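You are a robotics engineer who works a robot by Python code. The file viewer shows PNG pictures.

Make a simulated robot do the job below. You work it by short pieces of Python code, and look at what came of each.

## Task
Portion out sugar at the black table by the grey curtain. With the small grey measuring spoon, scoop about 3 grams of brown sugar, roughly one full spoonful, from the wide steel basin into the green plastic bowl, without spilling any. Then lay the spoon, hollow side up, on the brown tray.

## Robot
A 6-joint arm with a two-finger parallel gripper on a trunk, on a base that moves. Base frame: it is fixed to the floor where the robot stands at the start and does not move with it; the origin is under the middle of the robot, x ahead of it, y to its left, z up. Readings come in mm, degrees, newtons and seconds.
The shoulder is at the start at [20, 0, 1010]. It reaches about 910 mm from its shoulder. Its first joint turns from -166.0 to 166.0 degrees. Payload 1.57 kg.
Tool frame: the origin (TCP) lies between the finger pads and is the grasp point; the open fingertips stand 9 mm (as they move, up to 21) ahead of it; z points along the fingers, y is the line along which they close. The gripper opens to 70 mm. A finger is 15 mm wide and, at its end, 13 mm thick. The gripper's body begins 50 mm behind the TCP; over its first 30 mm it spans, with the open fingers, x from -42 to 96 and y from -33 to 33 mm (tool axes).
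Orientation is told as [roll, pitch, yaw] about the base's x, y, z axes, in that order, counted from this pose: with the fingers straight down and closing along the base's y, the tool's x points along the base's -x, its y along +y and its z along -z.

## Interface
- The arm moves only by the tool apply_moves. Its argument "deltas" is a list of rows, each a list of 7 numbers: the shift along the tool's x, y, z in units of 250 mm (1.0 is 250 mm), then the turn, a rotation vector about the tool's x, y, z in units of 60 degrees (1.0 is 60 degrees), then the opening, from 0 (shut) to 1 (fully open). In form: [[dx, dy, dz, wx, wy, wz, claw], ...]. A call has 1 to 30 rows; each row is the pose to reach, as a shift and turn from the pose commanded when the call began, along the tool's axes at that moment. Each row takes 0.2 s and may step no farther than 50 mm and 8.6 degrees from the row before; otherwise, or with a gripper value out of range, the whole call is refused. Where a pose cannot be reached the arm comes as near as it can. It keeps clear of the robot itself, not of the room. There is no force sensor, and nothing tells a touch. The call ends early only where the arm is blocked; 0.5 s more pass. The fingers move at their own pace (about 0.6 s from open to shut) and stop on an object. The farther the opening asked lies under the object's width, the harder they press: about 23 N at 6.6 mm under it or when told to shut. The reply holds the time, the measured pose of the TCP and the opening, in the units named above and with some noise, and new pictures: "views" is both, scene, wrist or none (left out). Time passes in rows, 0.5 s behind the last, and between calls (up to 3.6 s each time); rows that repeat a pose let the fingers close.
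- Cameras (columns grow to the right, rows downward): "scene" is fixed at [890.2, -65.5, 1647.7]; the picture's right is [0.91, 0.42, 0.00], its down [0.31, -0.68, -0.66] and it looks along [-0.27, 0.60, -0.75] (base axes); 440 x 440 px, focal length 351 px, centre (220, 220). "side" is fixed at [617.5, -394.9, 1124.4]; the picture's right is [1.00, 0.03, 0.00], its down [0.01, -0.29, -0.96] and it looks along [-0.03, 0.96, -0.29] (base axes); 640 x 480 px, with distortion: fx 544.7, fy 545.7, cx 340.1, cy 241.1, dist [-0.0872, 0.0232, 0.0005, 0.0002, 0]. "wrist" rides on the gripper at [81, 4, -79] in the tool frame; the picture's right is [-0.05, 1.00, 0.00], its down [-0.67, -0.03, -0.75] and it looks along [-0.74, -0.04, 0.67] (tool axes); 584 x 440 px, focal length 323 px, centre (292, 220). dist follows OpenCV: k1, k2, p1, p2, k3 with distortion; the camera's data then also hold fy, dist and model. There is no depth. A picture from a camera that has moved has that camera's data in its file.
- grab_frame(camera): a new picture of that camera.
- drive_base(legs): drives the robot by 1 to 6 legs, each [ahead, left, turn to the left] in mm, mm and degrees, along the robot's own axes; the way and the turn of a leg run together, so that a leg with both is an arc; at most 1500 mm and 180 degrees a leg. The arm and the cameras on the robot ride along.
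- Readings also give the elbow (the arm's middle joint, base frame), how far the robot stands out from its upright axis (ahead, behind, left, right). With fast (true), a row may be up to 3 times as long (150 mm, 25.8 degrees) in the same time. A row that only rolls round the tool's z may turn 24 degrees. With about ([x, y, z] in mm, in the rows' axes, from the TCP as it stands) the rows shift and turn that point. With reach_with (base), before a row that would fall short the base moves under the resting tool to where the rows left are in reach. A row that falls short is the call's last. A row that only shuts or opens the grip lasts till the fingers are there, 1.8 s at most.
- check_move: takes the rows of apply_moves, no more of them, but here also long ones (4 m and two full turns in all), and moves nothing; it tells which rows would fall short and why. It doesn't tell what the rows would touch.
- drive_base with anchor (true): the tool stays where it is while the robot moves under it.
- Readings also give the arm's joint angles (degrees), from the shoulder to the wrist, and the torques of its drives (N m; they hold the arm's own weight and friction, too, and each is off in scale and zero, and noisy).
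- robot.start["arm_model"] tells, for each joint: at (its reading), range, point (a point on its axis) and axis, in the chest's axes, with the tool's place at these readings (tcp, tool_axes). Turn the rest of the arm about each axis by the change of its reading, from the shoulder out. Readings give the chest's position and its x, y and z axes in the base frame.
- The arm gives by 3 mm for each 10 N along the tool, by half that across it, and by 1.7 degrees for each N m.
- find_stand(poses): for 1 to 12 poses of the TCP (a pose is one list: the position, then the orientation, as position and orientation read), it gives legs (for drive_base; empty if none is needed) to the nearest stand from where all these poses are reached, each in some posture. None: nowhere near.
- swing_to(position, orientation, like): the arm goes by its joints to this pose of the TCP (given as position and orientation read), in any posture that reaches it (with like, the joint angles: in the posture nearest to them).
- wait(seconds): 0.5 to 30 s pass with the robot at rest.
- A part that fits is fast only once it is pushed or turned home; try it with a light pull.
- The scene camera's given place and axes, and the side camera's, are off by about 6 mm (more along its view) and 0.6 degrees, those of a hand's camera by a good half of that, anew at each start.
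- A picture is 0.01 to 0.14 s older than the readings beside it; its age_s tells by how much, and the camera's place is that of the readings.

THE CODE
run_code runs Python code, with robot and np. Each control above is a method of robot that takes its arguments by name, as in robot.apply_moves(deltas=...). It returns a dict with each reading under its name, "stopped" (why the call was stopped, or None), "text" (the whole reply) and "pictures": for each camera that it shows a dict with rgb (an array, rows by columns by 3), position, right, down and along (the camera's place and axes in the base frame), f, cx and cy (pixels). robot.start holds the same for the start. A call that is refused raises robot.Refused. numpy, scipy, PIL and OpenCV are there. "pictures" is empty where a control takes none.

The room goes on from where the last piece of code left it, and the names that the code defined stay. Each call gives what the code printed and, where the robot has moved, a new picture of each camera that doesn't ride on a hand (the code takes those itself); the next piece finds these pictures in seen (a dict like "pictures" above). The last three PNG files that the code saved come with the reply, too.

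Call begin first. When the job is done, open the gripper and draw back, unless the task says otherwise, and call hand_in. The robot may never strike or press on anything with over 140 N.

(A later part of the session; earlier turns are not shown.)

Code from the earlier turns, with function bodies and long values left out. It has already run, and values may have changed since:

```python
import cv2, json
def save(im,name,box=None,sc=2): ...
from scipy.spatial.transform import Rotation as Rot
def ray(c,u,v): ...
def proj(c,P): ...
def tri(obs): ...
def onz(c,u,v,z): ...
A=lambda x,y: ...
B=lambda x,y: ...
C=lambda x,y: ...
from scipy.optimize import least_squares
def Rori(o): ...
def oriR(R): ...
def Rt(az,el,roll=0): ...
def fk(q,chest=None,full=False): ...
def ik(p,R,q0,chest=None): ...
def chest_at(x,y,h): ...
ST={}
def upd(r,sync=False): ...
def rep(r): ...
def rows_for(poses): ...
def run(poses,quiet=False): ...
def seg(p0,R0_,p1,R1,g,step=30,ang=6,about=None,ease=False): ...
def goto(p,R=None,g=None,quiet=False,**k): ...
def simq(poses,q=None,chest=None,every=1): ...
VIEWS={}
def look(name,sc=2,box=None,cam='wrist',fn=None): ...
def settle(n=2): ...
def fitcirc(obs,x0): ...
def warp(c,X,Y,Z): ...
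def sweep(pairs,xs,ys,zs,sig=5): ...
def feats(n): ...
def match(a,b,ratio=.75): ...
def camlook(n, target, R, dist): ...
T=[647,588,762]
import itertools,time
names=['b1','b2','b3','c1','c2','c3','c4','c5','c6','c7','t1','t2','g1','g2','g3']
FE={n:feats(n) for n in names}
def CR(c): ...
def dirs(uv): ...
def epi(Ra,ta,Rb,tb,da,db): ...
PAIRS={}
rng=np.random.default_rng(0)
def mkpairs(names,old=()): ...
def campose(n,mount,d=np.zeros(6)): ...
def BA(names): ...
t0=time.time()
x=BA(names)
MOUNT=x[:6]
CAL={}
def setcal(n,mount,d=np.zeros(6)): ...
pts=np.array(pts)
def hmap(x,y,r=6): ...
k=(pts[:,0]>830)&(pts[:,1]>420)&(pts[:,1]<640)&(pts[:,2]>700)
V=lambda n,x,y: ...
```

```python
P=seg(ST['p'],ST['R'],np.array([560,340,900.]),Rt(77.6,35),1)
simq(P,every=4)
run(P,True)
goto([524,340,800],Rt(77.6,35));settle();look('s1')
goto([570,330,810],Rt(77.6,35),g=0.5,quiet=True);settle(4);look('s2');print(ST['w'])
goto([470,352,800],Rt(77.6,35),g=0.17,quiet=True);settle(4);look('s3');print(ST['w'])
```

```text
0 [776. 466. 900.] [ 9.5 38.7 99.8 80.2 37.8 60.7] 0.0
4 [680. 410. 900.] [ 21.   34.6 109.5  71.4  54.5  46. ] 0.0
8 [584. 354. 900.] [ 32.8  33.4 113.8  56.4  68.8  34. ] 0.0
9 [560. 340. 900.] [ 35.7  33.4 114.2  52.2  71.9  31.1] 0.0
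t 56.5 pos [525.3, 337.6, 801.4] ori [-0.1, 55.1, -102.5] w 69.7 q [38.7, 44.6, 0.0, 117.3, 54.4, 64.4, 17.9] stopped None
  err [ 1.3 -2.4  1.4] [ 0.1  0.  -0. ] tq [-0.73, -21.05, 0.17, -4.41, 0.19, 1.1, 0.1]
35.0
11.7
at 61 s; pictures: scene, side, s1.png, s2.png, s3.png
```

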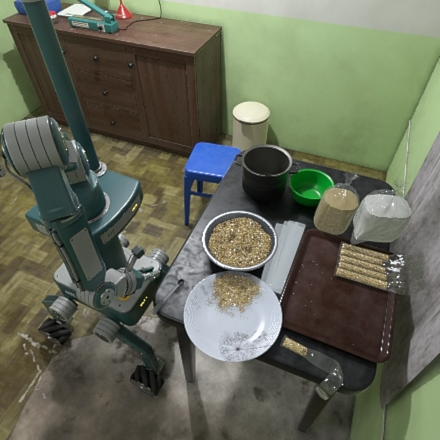

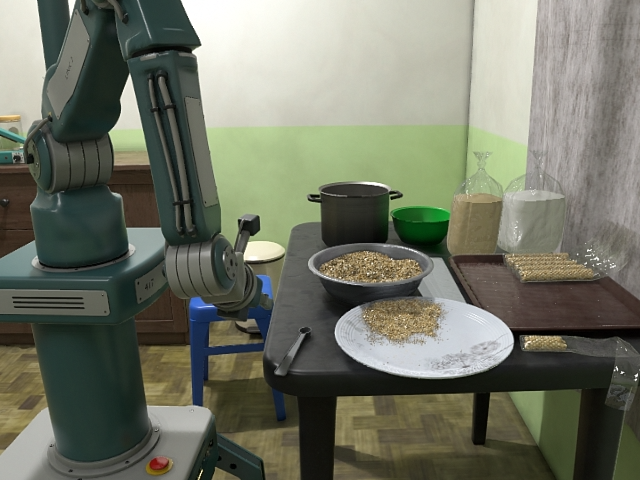

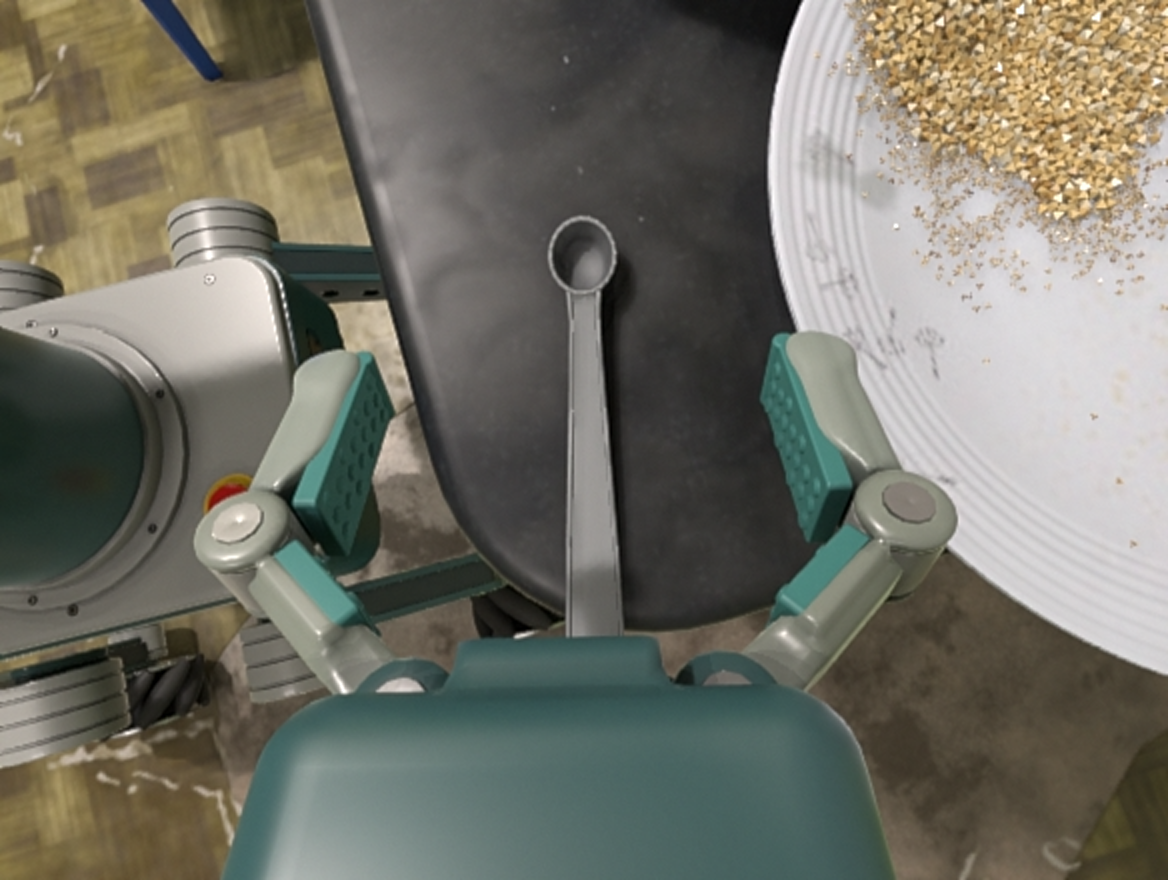

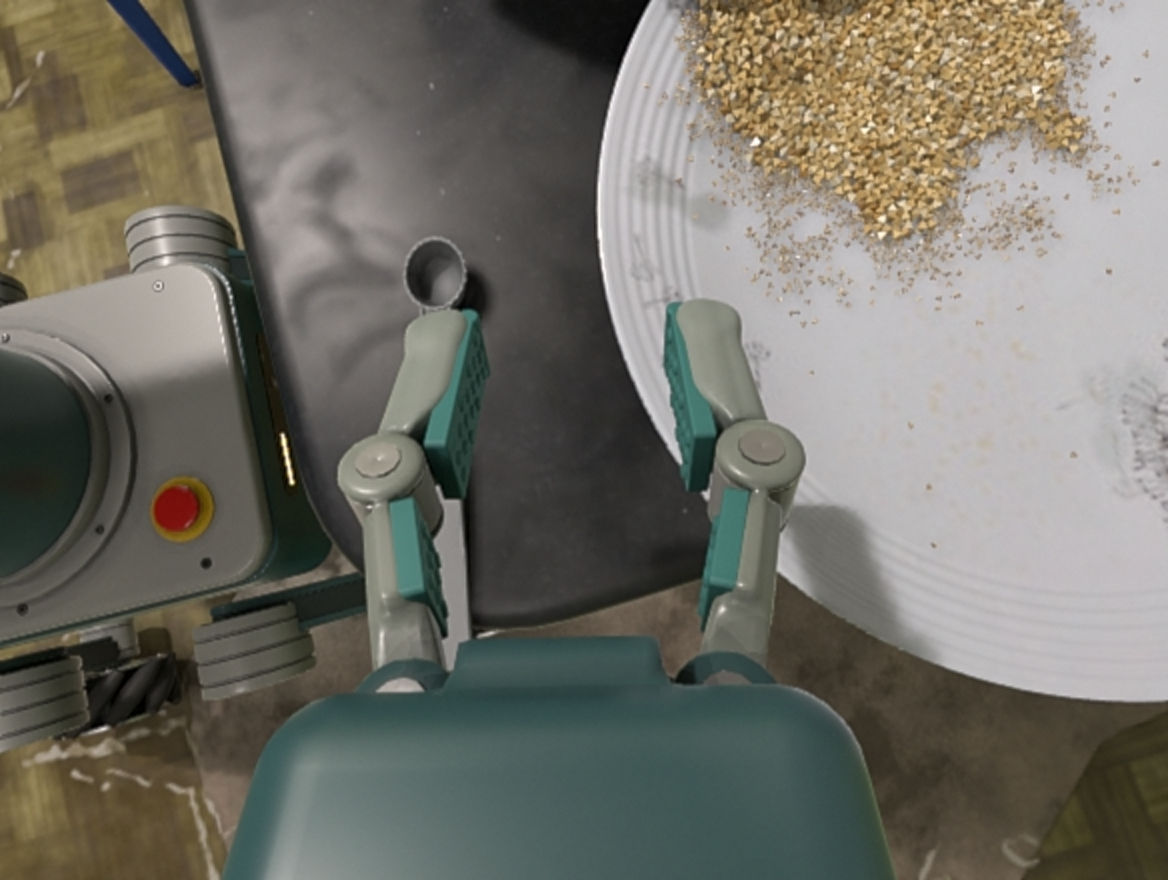

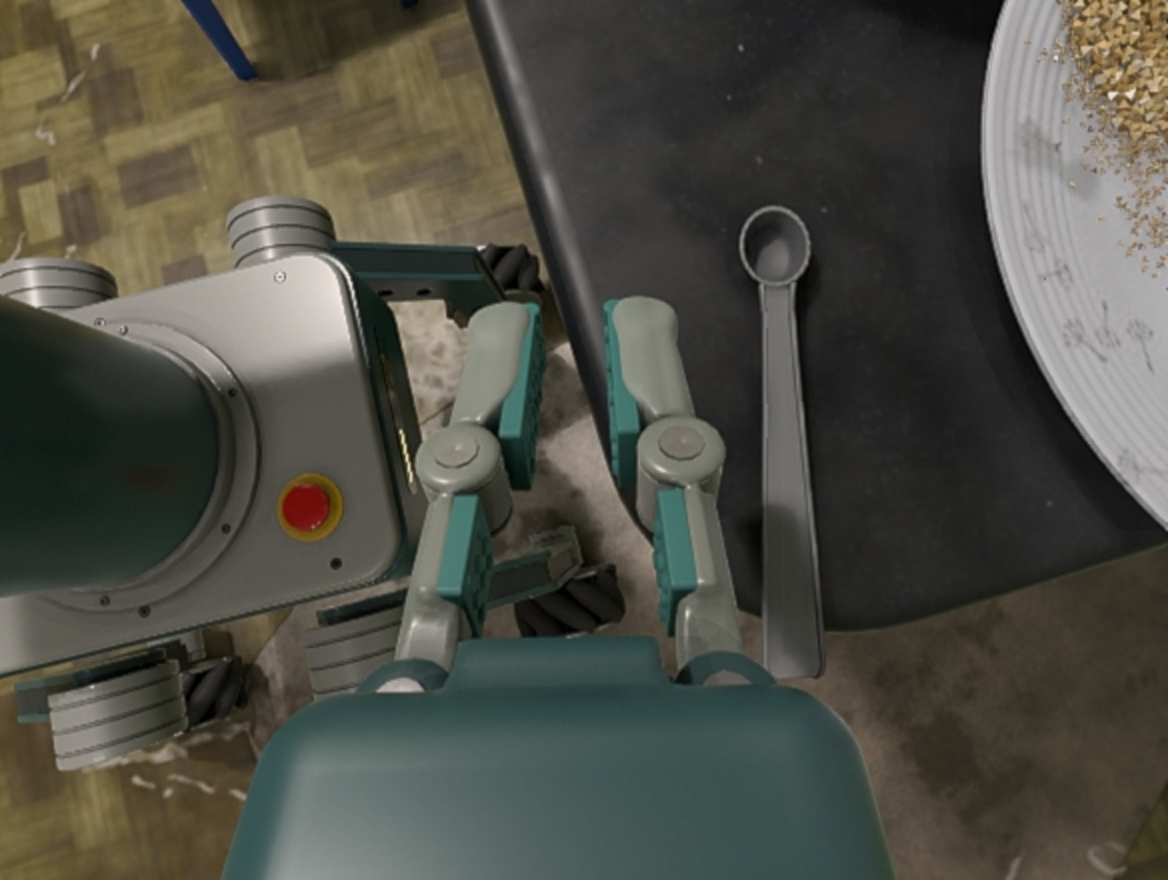

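```python
names2=['s1','s2','s3','b1','b2','b3','c3','c4','c5','c6','c1','c2','c7']
for n in ['s1','s2','s3']: FE[n]=feats(n)
mkpairs(names2)
print({k:len(v) for k,v in PAIRS.items() if k[0][0]=='s'})
x=BA(names2);print(x[6:24].reshape(-1,6))
for i,n in enumerate(names2[:3]): setcal(n,x[:6],x[6+6*i:12+6*i])
OB={'bowl':[('s1',582.5,255),('s2',436,273),('s3',775,246)],
'tip':[('s1',582,215),('s2',435,236),('s3',775,205)],
'neck':[('s1',584,294),('s3',777,286)],
'speck1':[('s1',640,219),('s3',824,209)],
'speck2':[('s1',580,170),('s2',443,191),('s3',759,160)],
'speck3':[('s1',566,60),('s2',432,86),('s3',740,48)],
'speck4':[('s1',553,108),('s2',419,132),('s3',730,97)]}
for k,o in OB.items(): print(k,tri([V(*x) for x in o]))
for o,z in [(('s3',793,677),719.5),(('s1',593,600),720.5),(('s1',588,420),724),(('s1',569,420),724),(('s1',607,420),724),(('s3',784,420),724)]: print(o,onz(*V(*o),z))
# camera in tool frame
Rc=Rot.from_rotvec(np.radians(MOUNT[3:])).as_matrix()@np.mean([VIEWS[n]['tR'].T@CR(VIEWS[n]) for n in names],0)
tc=np.mean([VIEWS[n]['tR'].T@(VIEWS[n]['position']-VIEWS[n]['tp']) for n in names],0)+MOUNT[:3]
CT=dict(position=tc,right=Rc[:,0],down=Rc[:,1],along=Rc[:,2],f=323.3,cx=292,cy=220);print(tc)
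def fing(l,r,w):
    (o,a),(o,b)=ray(CT,l[0]/2,l[1]/2),ray(CT,r[0]/2,r[1]/2)
    k=np.linalg.lstsq(np.stack([-a,b],1),np.array([0,w,0]),rcond=None)[0];return o+a*k[0],o+b*k[1]
print('open top',fing((373,354),(774,337),69.7));print('open bottom',fing((395,412),(761,396),69.7))
print('open back top',fing((316,507),(834,489),69.7));print('open back bot',fing((347,554),(812,540),69.7))
print('35 top',fing((477,313),(667,305),35));print('35 bottom',fing((490,370),(664,362),35))
print('12 top',fing((540,306),(604,303),11.7))
save(VIEWS['s3']['rgb'],'a.png',(200,135,380,275),6)
save(VIEWS['s2']['rgb'],'b.png',(180,135,400,275),5)
```

```text
{('s1', 's2'): 574, ('s1', 's3'): 313, ('s1', 'b1'): 57, ('s1', 'b2'): 31, ('s1', 'b3'): 15, ('s1', 'c3'): 25, ('s1', 'c7'): 51, ('s2', 's3'): 188, ('s2', 'b1'): 61, ('s2', 'b2'): 38, ('s2', 'b3'): 21, ('s2', 'c3'): 25, ('s2', 'c7'): 47, ('s3', 'b1'): 57, ('s3', 'b2'): 27, ('s3', 'c7'): 51}
mount [-0.4, 1.94, -1.73, -0.03, -0.03, 0.07] +- [0.86, 0.45, 1.12, 0.06, 0.06, 0.07] med 0.24553411693024352
[[ 0.5 -0.1  0.6  0.1 -0.   0. ]
 [ 0.7  0.6  0.3 -0.1  0.  -0. ]
 [-0.6 -1.2 -0.4 -0.1  0.1  0. ]]
bowl (array([537.9, 395.3, 730.3]), [0.1, 0.1, 0.1])
tip (array([540.6, 406.4, 732.2]), [0.1, 0.2, 0.1])
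neck (array([535.3, 383.7, 729.9]), [0.0, 0.0])
speck1 (array([558.5, 405.6, 721.7]), [0.1, 0.1])
speck2 (array([544.6, 427.2, 720. ]), [0.1, 0.1, 0.1])
speck3 (array([549.4, 465.3, 719.9]), [0.1, 0.1, 0.0])
speck4 (array([541.4, 449.5, 720.8]), [0.2, 0.1, 0.1])
('s3', 793, 677) [511.1 275.1 719.5]
('s1', 593, 600) [515.4 296.2 720.5]
('s1', 588, 420) [527.1 347.8 724. ]
('s1', 569, 420) [521.6 349.3 724. ]
('s1', 607, 420) [532.6 346.4 724. ]
('s3', 784, 420) [528.  346.2 724. ]
[ 80.5   6.3 -80.3]
open top (array([  8. , -34.7,   6.5]), array([ 8.1, 35. ,  6.6]))
open bottom (array([ -6.5, -34.8,   6.5]), array([-6.2, 34.9,  6.8]))
open back top (array([ 10.7, -34.1, -28.4]), array([ 10.9,  35.6, -28.2]))
open back bot (array([ -2.1, -34.1, -27.9]), array([ -2.1,  35.6, -27.8]))
35 top (array([  8.2, -17.4,  16.8]), array([ 8.2, 17.6, 16.8]))
35 bottom (array([ -6.2, -17.4,  17.1]), array([-6. , 17.6, 17.3]))
12 top (array([ 9.3, -5.6, 16.6]), array([ 9.3,  6.1, 16.7]))
at 61 s; pictures: a.png, b.png
```

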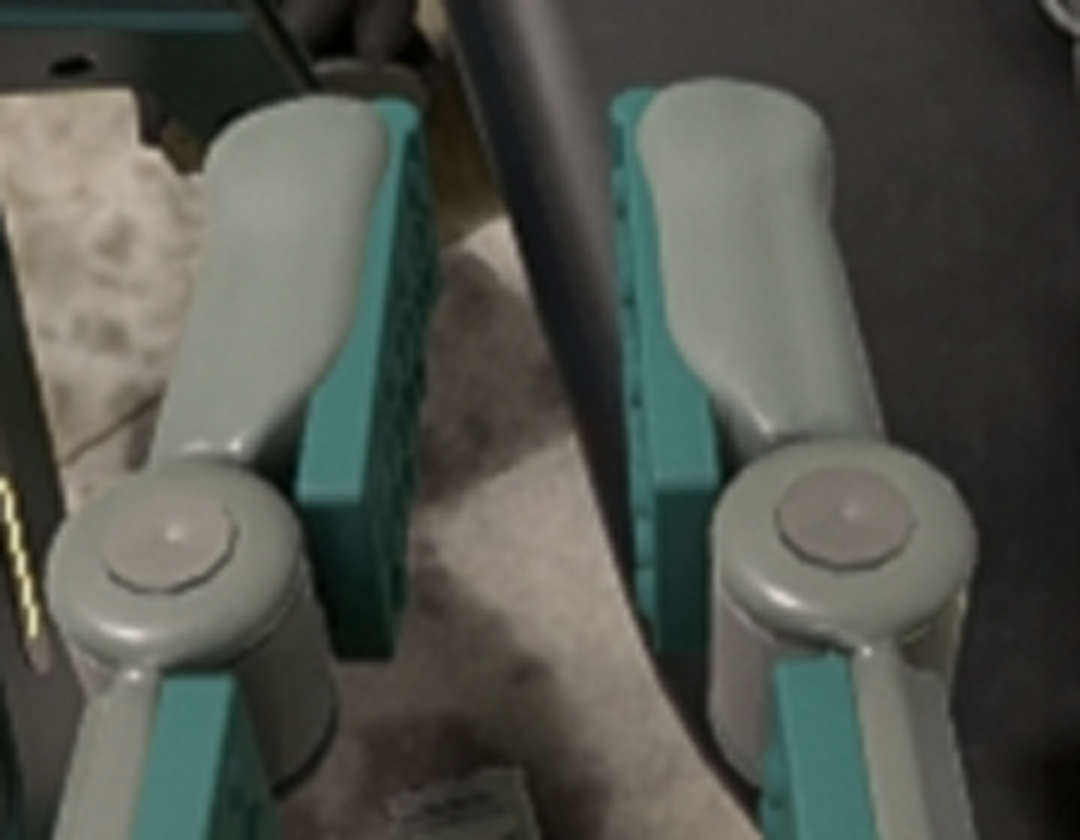

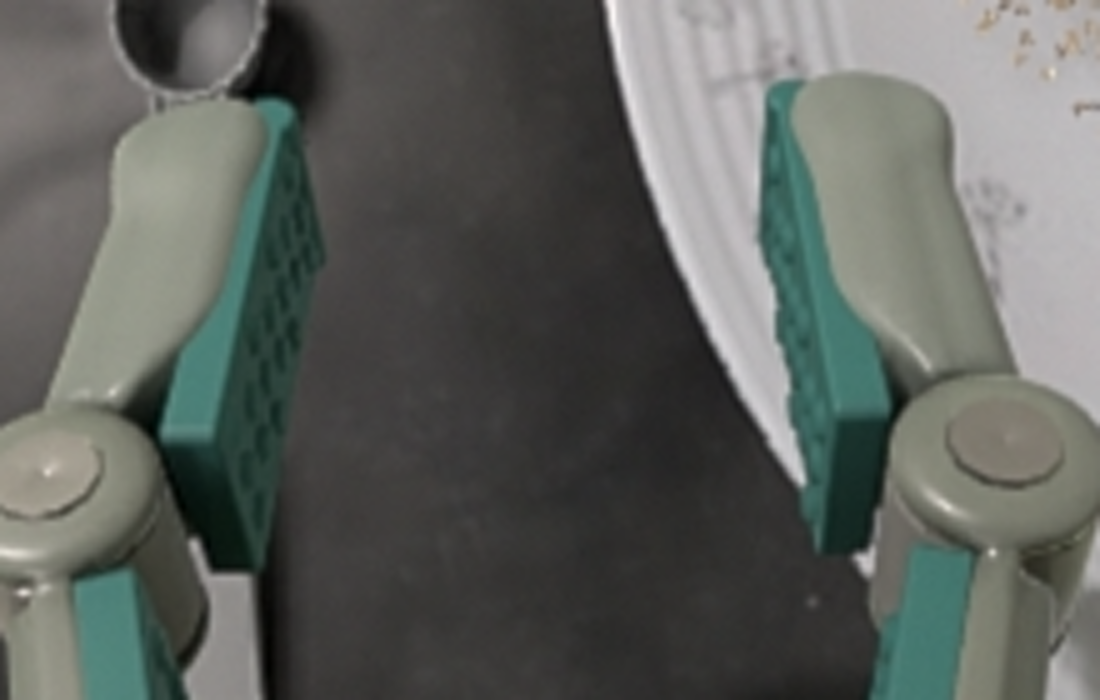

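```python
AZ=77.4;fw=np.array([np.cos(np.radians(AZ)),np.sin(np.radians(AZ)),0]);lf=np.array([-fw[1],fw[0],0]);up=np.array([0,0,1.])
G=np.array([540.5,406.4,0])-fw*(66+11.8);G[2]=737.5;print(G)
def meas(n=3):
    ps=[];Rs=[]
    for i in range(n):
        r=robot.wait(seconds=0.5);upd(r);ps.append(ST['mp']);Rs.append(ST['mR'])
    ST['mp']=np.mean(ps,0);ST['mR']=Rot.from_matrix(Rs).mean().as_matrix()
    print('meas',ST['mp'],'cmd',ST['p'],'rot err',np.round(np.degrees(Rot.from_matrix(ST['mR']@ST['R'].T).as_rotvec()),2).tolist(),'w',ST['w'],'tq',r['joint torques'])
goto(G+[0,0,50],Rt(AZ,35),g=.36,quiet=True)
goto(G+[0,0,14],step=10,quiet=True);meas()
c=look('p1')
def camnow():
    R=ST['mR'];return dict(position=ST['mp']+R@tc,right=R@Rc[:,0],down=R@Rc[:,1],along=R@Rc[:,2],f=323.3,cx=292,cy=220)
print(2*proj(camnow(),[[537.9,395.3,731],[540.6,406.4,732],[527.3,347.5,726.5]]))
```

```text
[523.5 330.5 737.5]
meas [525.2 330.1 752.2] cmd [523.5 330.5 751.5] rot err [0.09, -0.06, 0.15] w 24.9 tq [-0.22, -21.63, 0.18, -3.53, 0.18, 1.2, 0.05]
[[562.9 125.8]
 [562.3  74.9]
 [570.  347.2]]
at 64 s; pictures: scene, side, p1.png
```

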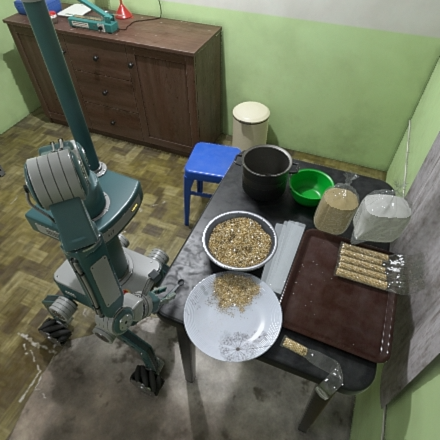

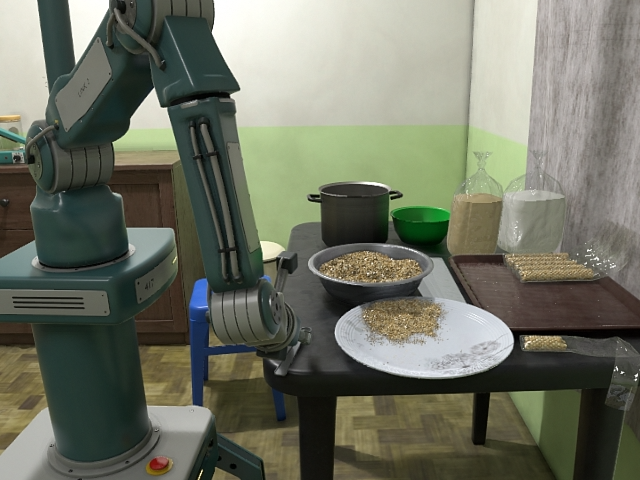

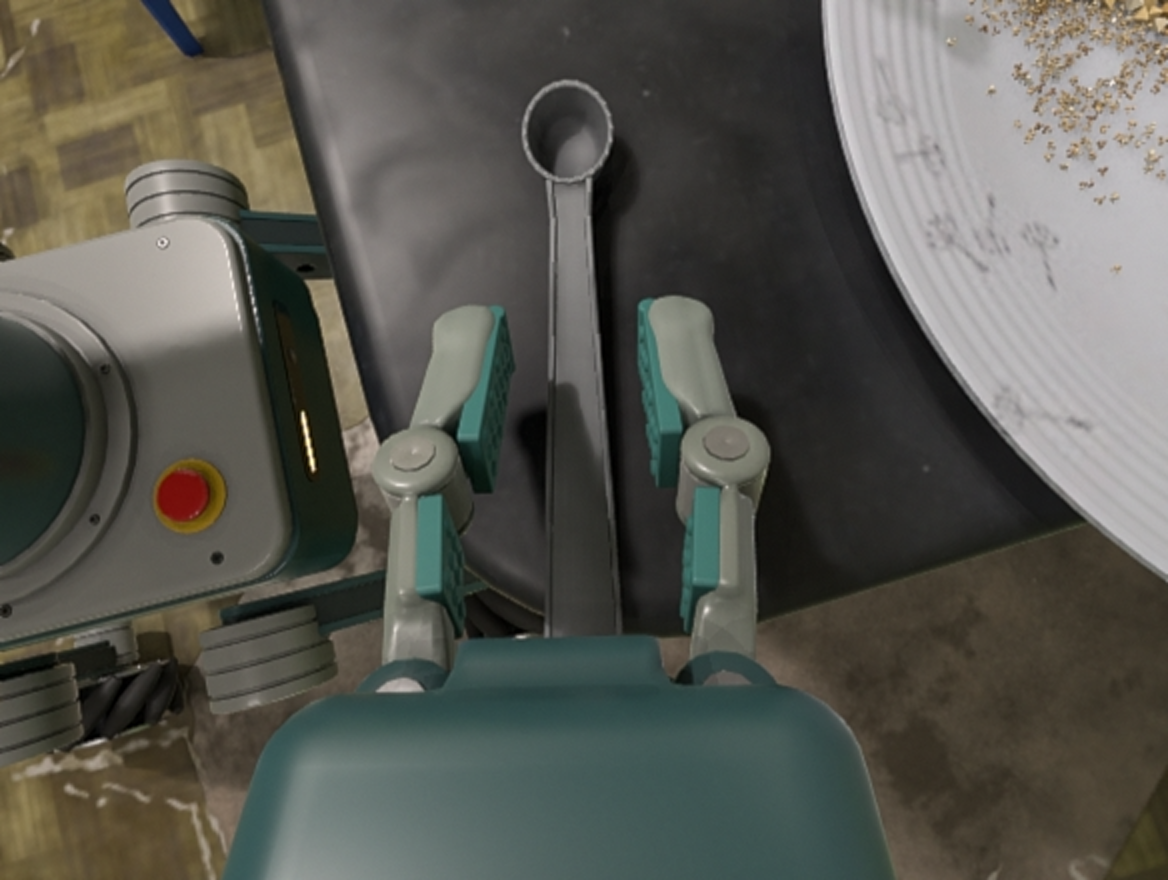

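```python
for z in [742,739.5,738,737]:
    goto([522.9,330.5,z],step=4,quiet=True);meas()
look('p2',4,(192,0,392,330))
```

```text
meas [524.2 330.2 742.5] cmd [522.9 330.5 742. ] rot err [0.01, 0.06, 0.38] w 24.9 tq [-0.32, -21.9, 0.3, -3.51, 0.16, 1.19, 0.09]
meas [525.4 330.4 740.6] cmd [522.9 330.5 739.5] rot err [0.01, 0.06, 0.38] w 24.9 tq [-0.26, -21.94, 0.35, -3.61, 0.19, 1.21, 0.07]
meas [524.6 329.9 737. ] cmd [522.9 330.5 738. ] rot err [0.01, 0.06, 0.38] w 24.9 tq [-0.32, -21.88, 0.2, -3.52, 0.17, 1.2, 0.06]
meas [524.5 329.5 736.9] cmd [522.9 330.5 737. ] rot err [0.2, -0.04, 0.3] w 24.9 tq [0.31, -21.37, 0.14, -3.56, 0.05, 0.56, 0.09]
at 73 s; pictures: scene, side, p2.png
```

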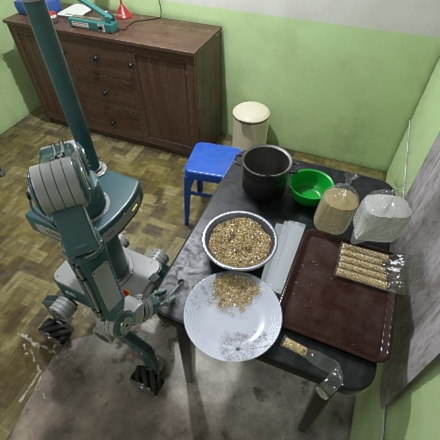

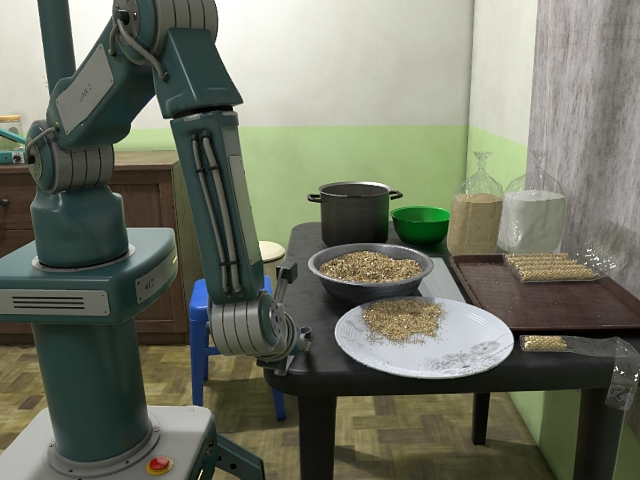

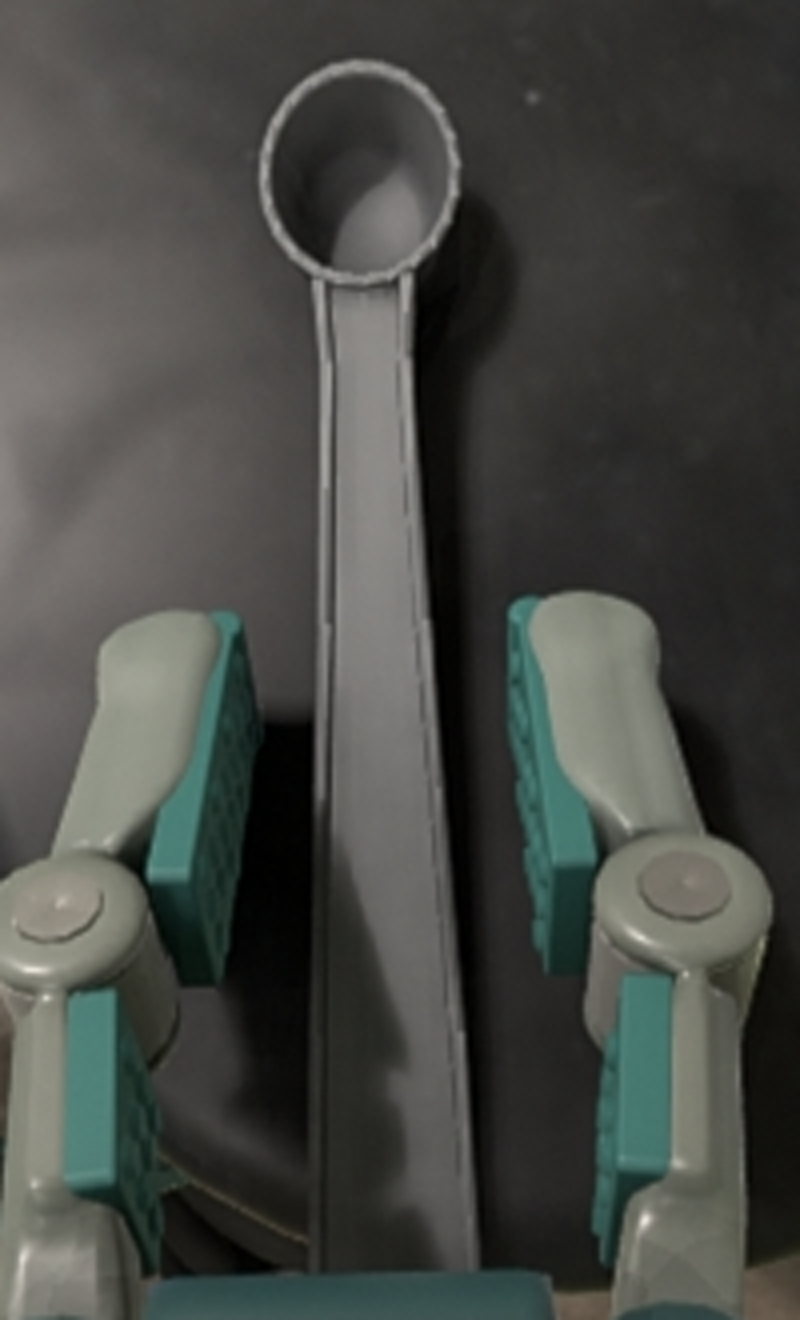

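```python
goto([522.6,330.5,738.4],step=4,quiet=True);meas(1)
run([(ST['p'],ST['R'],g) for g in [.28,.28,.21,.21,.14,.14,.07,0,0,0]]);meas(2)
look('p3',4,(192,0,392,330))
goto(ST['p']+[0,0,25],step=5,quiet=True);meas(1)
look('p4',4,(192,0,392,330))
```

```text
meas [524.6 330.7 737.2] cmd [522.6 330.5 738.4] rot err [0.11, 0.03, 0.28] w 24.9 tq [-0.29, -22.09, 0.22, -3.49, 0.16, 1.2, 0.07]
t 76.8 pos [522.6, 329.6, 738.3] ori [-0.2, 54.7, -102.4] w 12.7 q [39.8, 54.2, 0.0, 112.9, 55.5, 61.5, 13.0] stopped None
  err [ 0.  -0.9 -0.1] [-0.3  0.2  0.4] tq [-0.32, -22.19, 0.13, -3.41, 0.17, 1.22, 0.06]
meas [522.6 329.6 738.3] cmd [522.6 330.5 738.4] rot err [-0.27, 0.18, 0.36] w 12.7 tq [-0.29, -21.98, 0.13, -3.54, 0.17, 1.22, 0.07]
meas [525.2 330.8 762.6] cmd [522.6 330.5 763.4] rot err [-0.27, 0.18, 0.36] w 12.7 tq [-0.23, -21.4, 0.14, -3.93, 0.21, 1.21, 0.07]
at 80 s; pictures: scene, side, p3.png, p4.png
```

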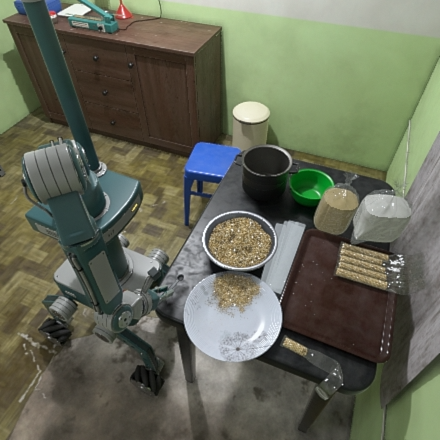

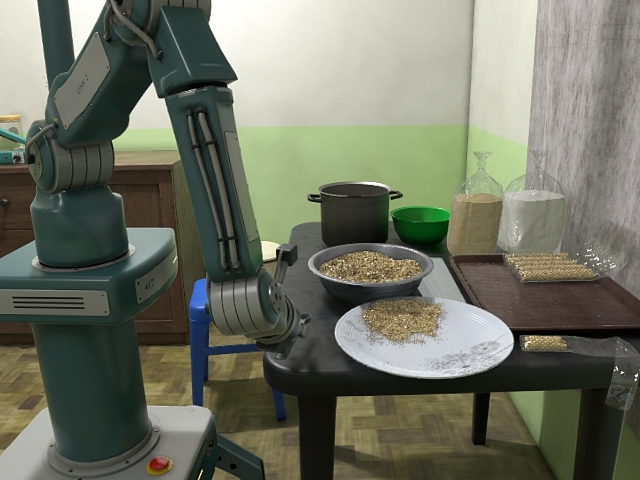

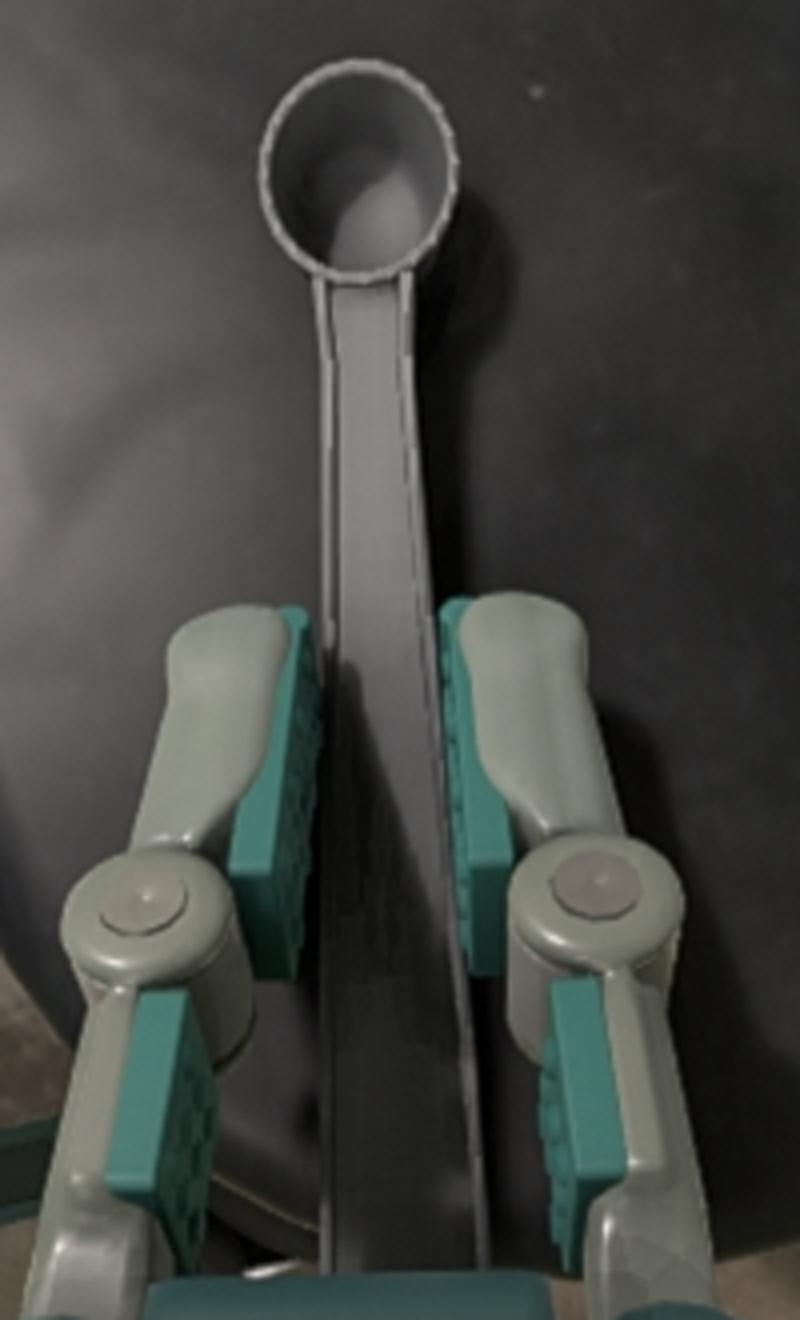

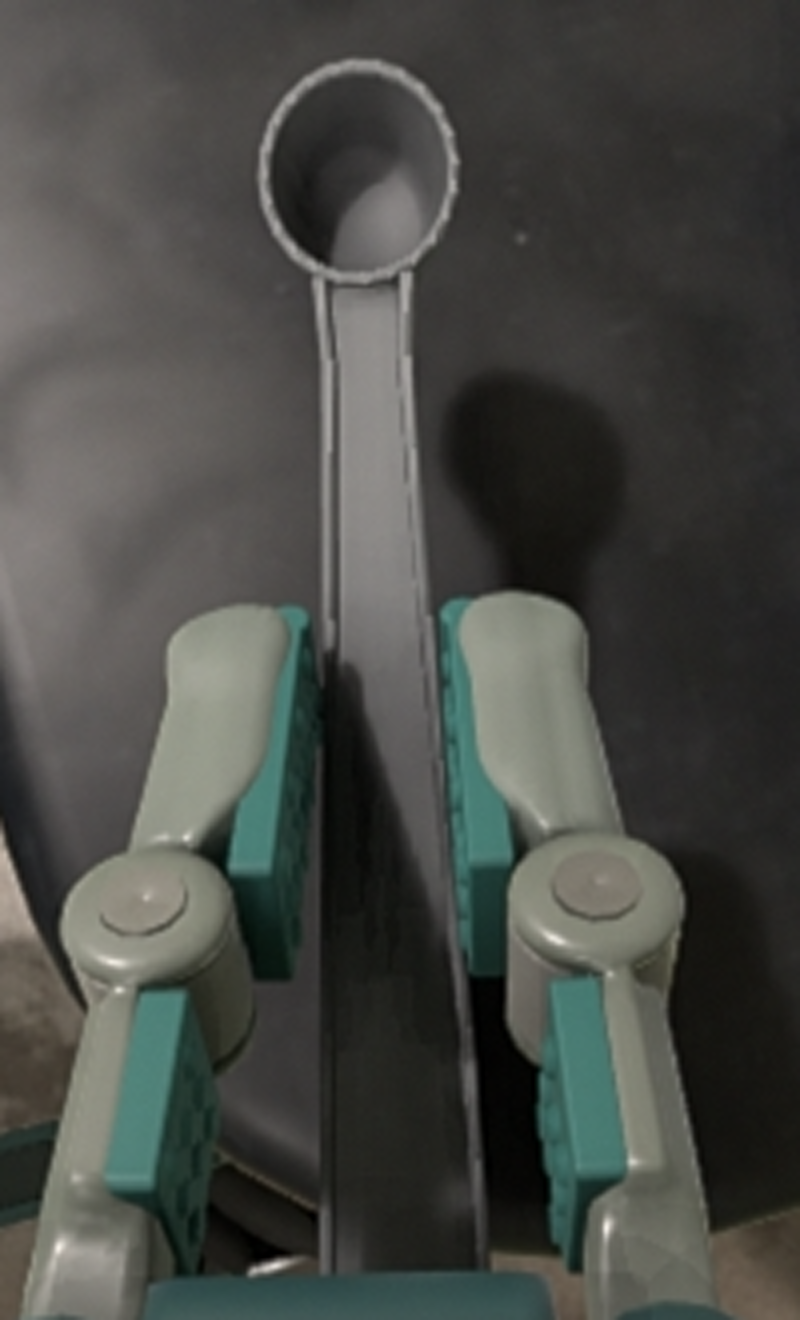

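```python
Rg=Rt(AZ,35);BW=Rg.T@(np.array([537.9,395.3,731.3])-np.array([523.5,330,738.3]));print(BW,2*proj(CT,BW), (192+359/4)*2,171/4*2)
goto(ST['p']+[0,0,120],step=25,quiet=True)
P=seg(ST['p'],ST['R'],np.array([545,-140,1030.]),Rt(0,39.7),0)
simq(P,every=4)
run(P);settle()
c=look('prof',cam='side',fn='tmp.png')
uv=proj(c,ST['mp']+ST['mR']@BW)[0];print(uv)
save(c['rgb'],'a.png',(int(uv[0])-240,int(uv[1])-70,int(uv[0])+50,int(uv[1])+60),4)
```

```text
[32.6 -0.2 58.8] [[564.8  80. ]] 563.5 85.5
0 [523.9 302.8 892. ] [ 43.1  32.7 117.4  50.6  71.2  28.3] 0.0
4 [529.2 192.1 926.5] [ 53.8  32.4 108.7  52.8  72.7  39.1] 0.0
8 [534.5  81.4 961. ] [61.1 34.5 97.1 55.9 71.4 52.3] 0.0
12 [539.7 -29.3 995.5] [65.5 38.8 82.3 57.5 67.1 68.3] 0.0
16 [ 545. -140. 1030.] [67.9 46.6 62.1 54.3 61.5 88.6] 0.0
t 85.4 pos [547.6, -141.2, 1028.7] ori [-0.2, 50.6, -180.0] w 12.7 q [67.7, 46.9, 0.0, 61.6, 54.6, 61.6, 88.7] stopped None
  err [ 2.6 -1.2 -1.3] [ 0.1 -0.3  0.2] tq [-0.53, -27.71, 0.14, -10.31, 0.9, 0.02, 0.09]
[348.1 297.7]
at 86 s; pictures: scene, side, tmp.png, a.png
```

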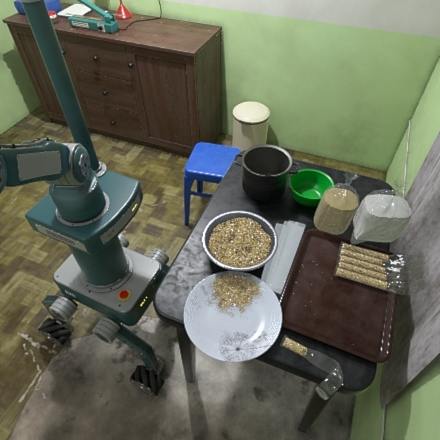

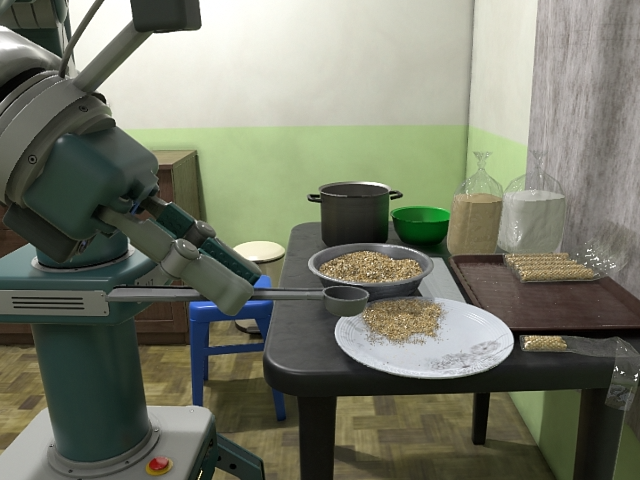

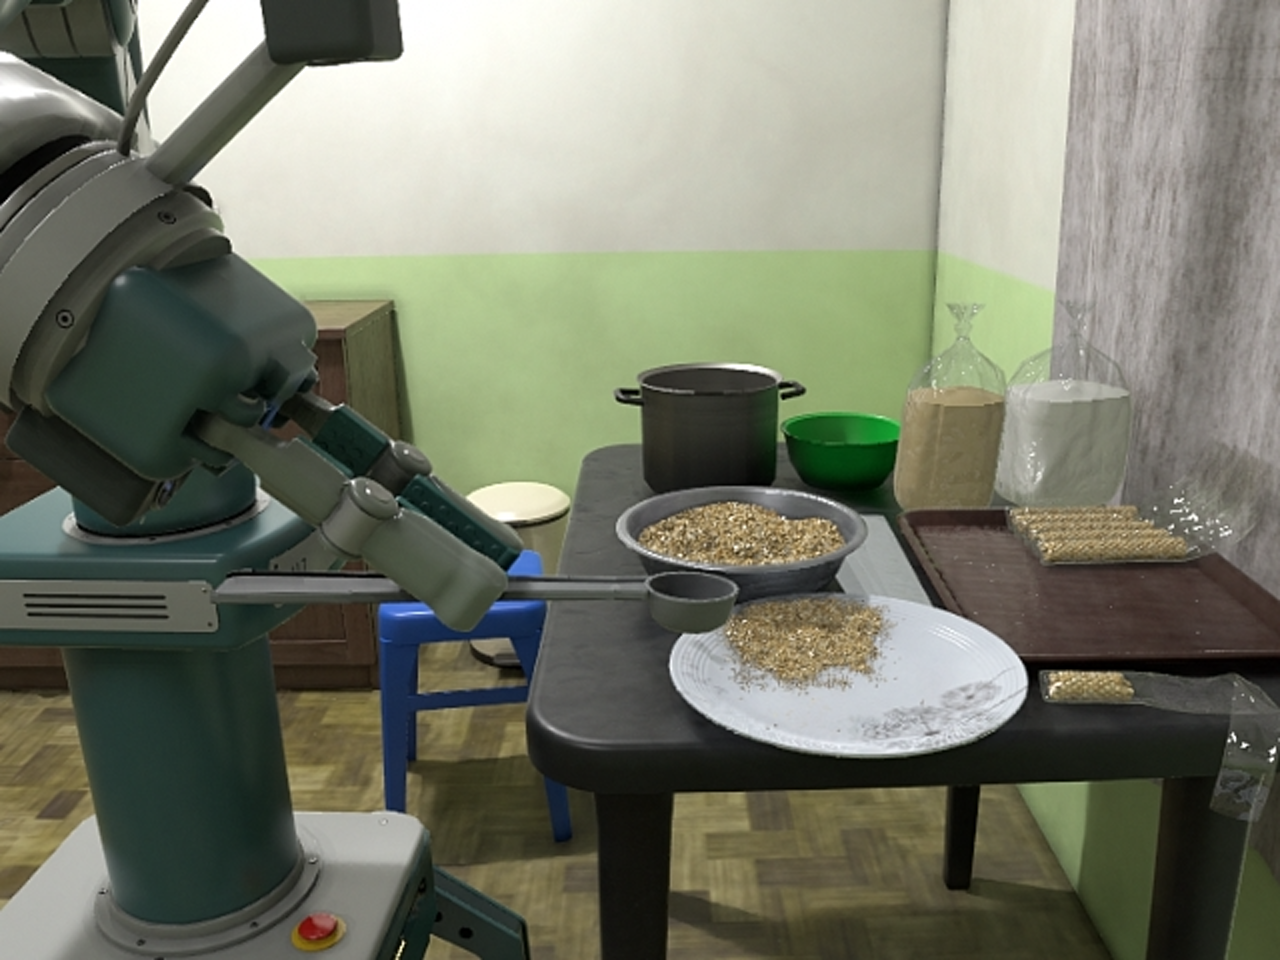

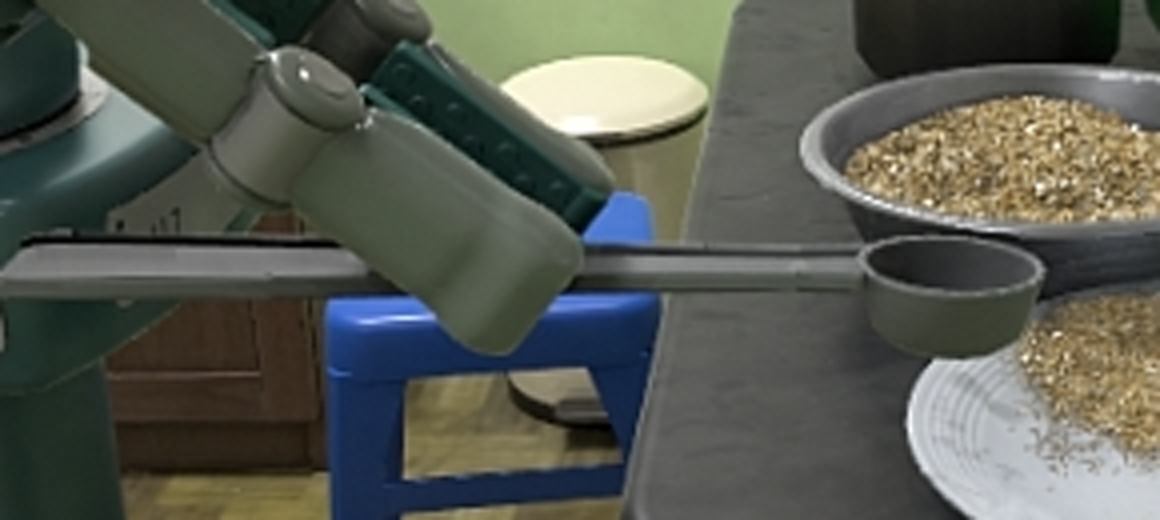

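```python
goto([545,-200,1128],Rt(0,39.7),quiet=True);meas(2)
c=look('prof2',cam='side',fn='tmp.png')
uv=proj(c,ST['mp']+ST['mR']@BW)[0];print(uv,ST['mp']+ST['mR']@BW)
save(c['rgb'],'a.png',(int(uv[0])-110,int(uv[1])-35,int(uv[0])+50,int(uv[1])+55),8)
print(proj(c,[ST['mp']+ST['mR']@BW+[d,0,0] for d in(-40,-12,12)]))
```

```text
meas [ 545.9 -189.9 1112.5] cmd [ 545. -200. 1128.] rot err [0.16, 0.0, 0.24] w 12.7 tq [-0.21, -30.11, 0.16, -10.2, 0.98, -0.36, 0.06]
[342.2 142. ] [ 612.  -189.4 1100.1]
[[236.5 142. ]
 [310.3 142. ]
 [374.2 142.2]]
at 88 s; pictures: scene, side, tmp.png, a.png
```

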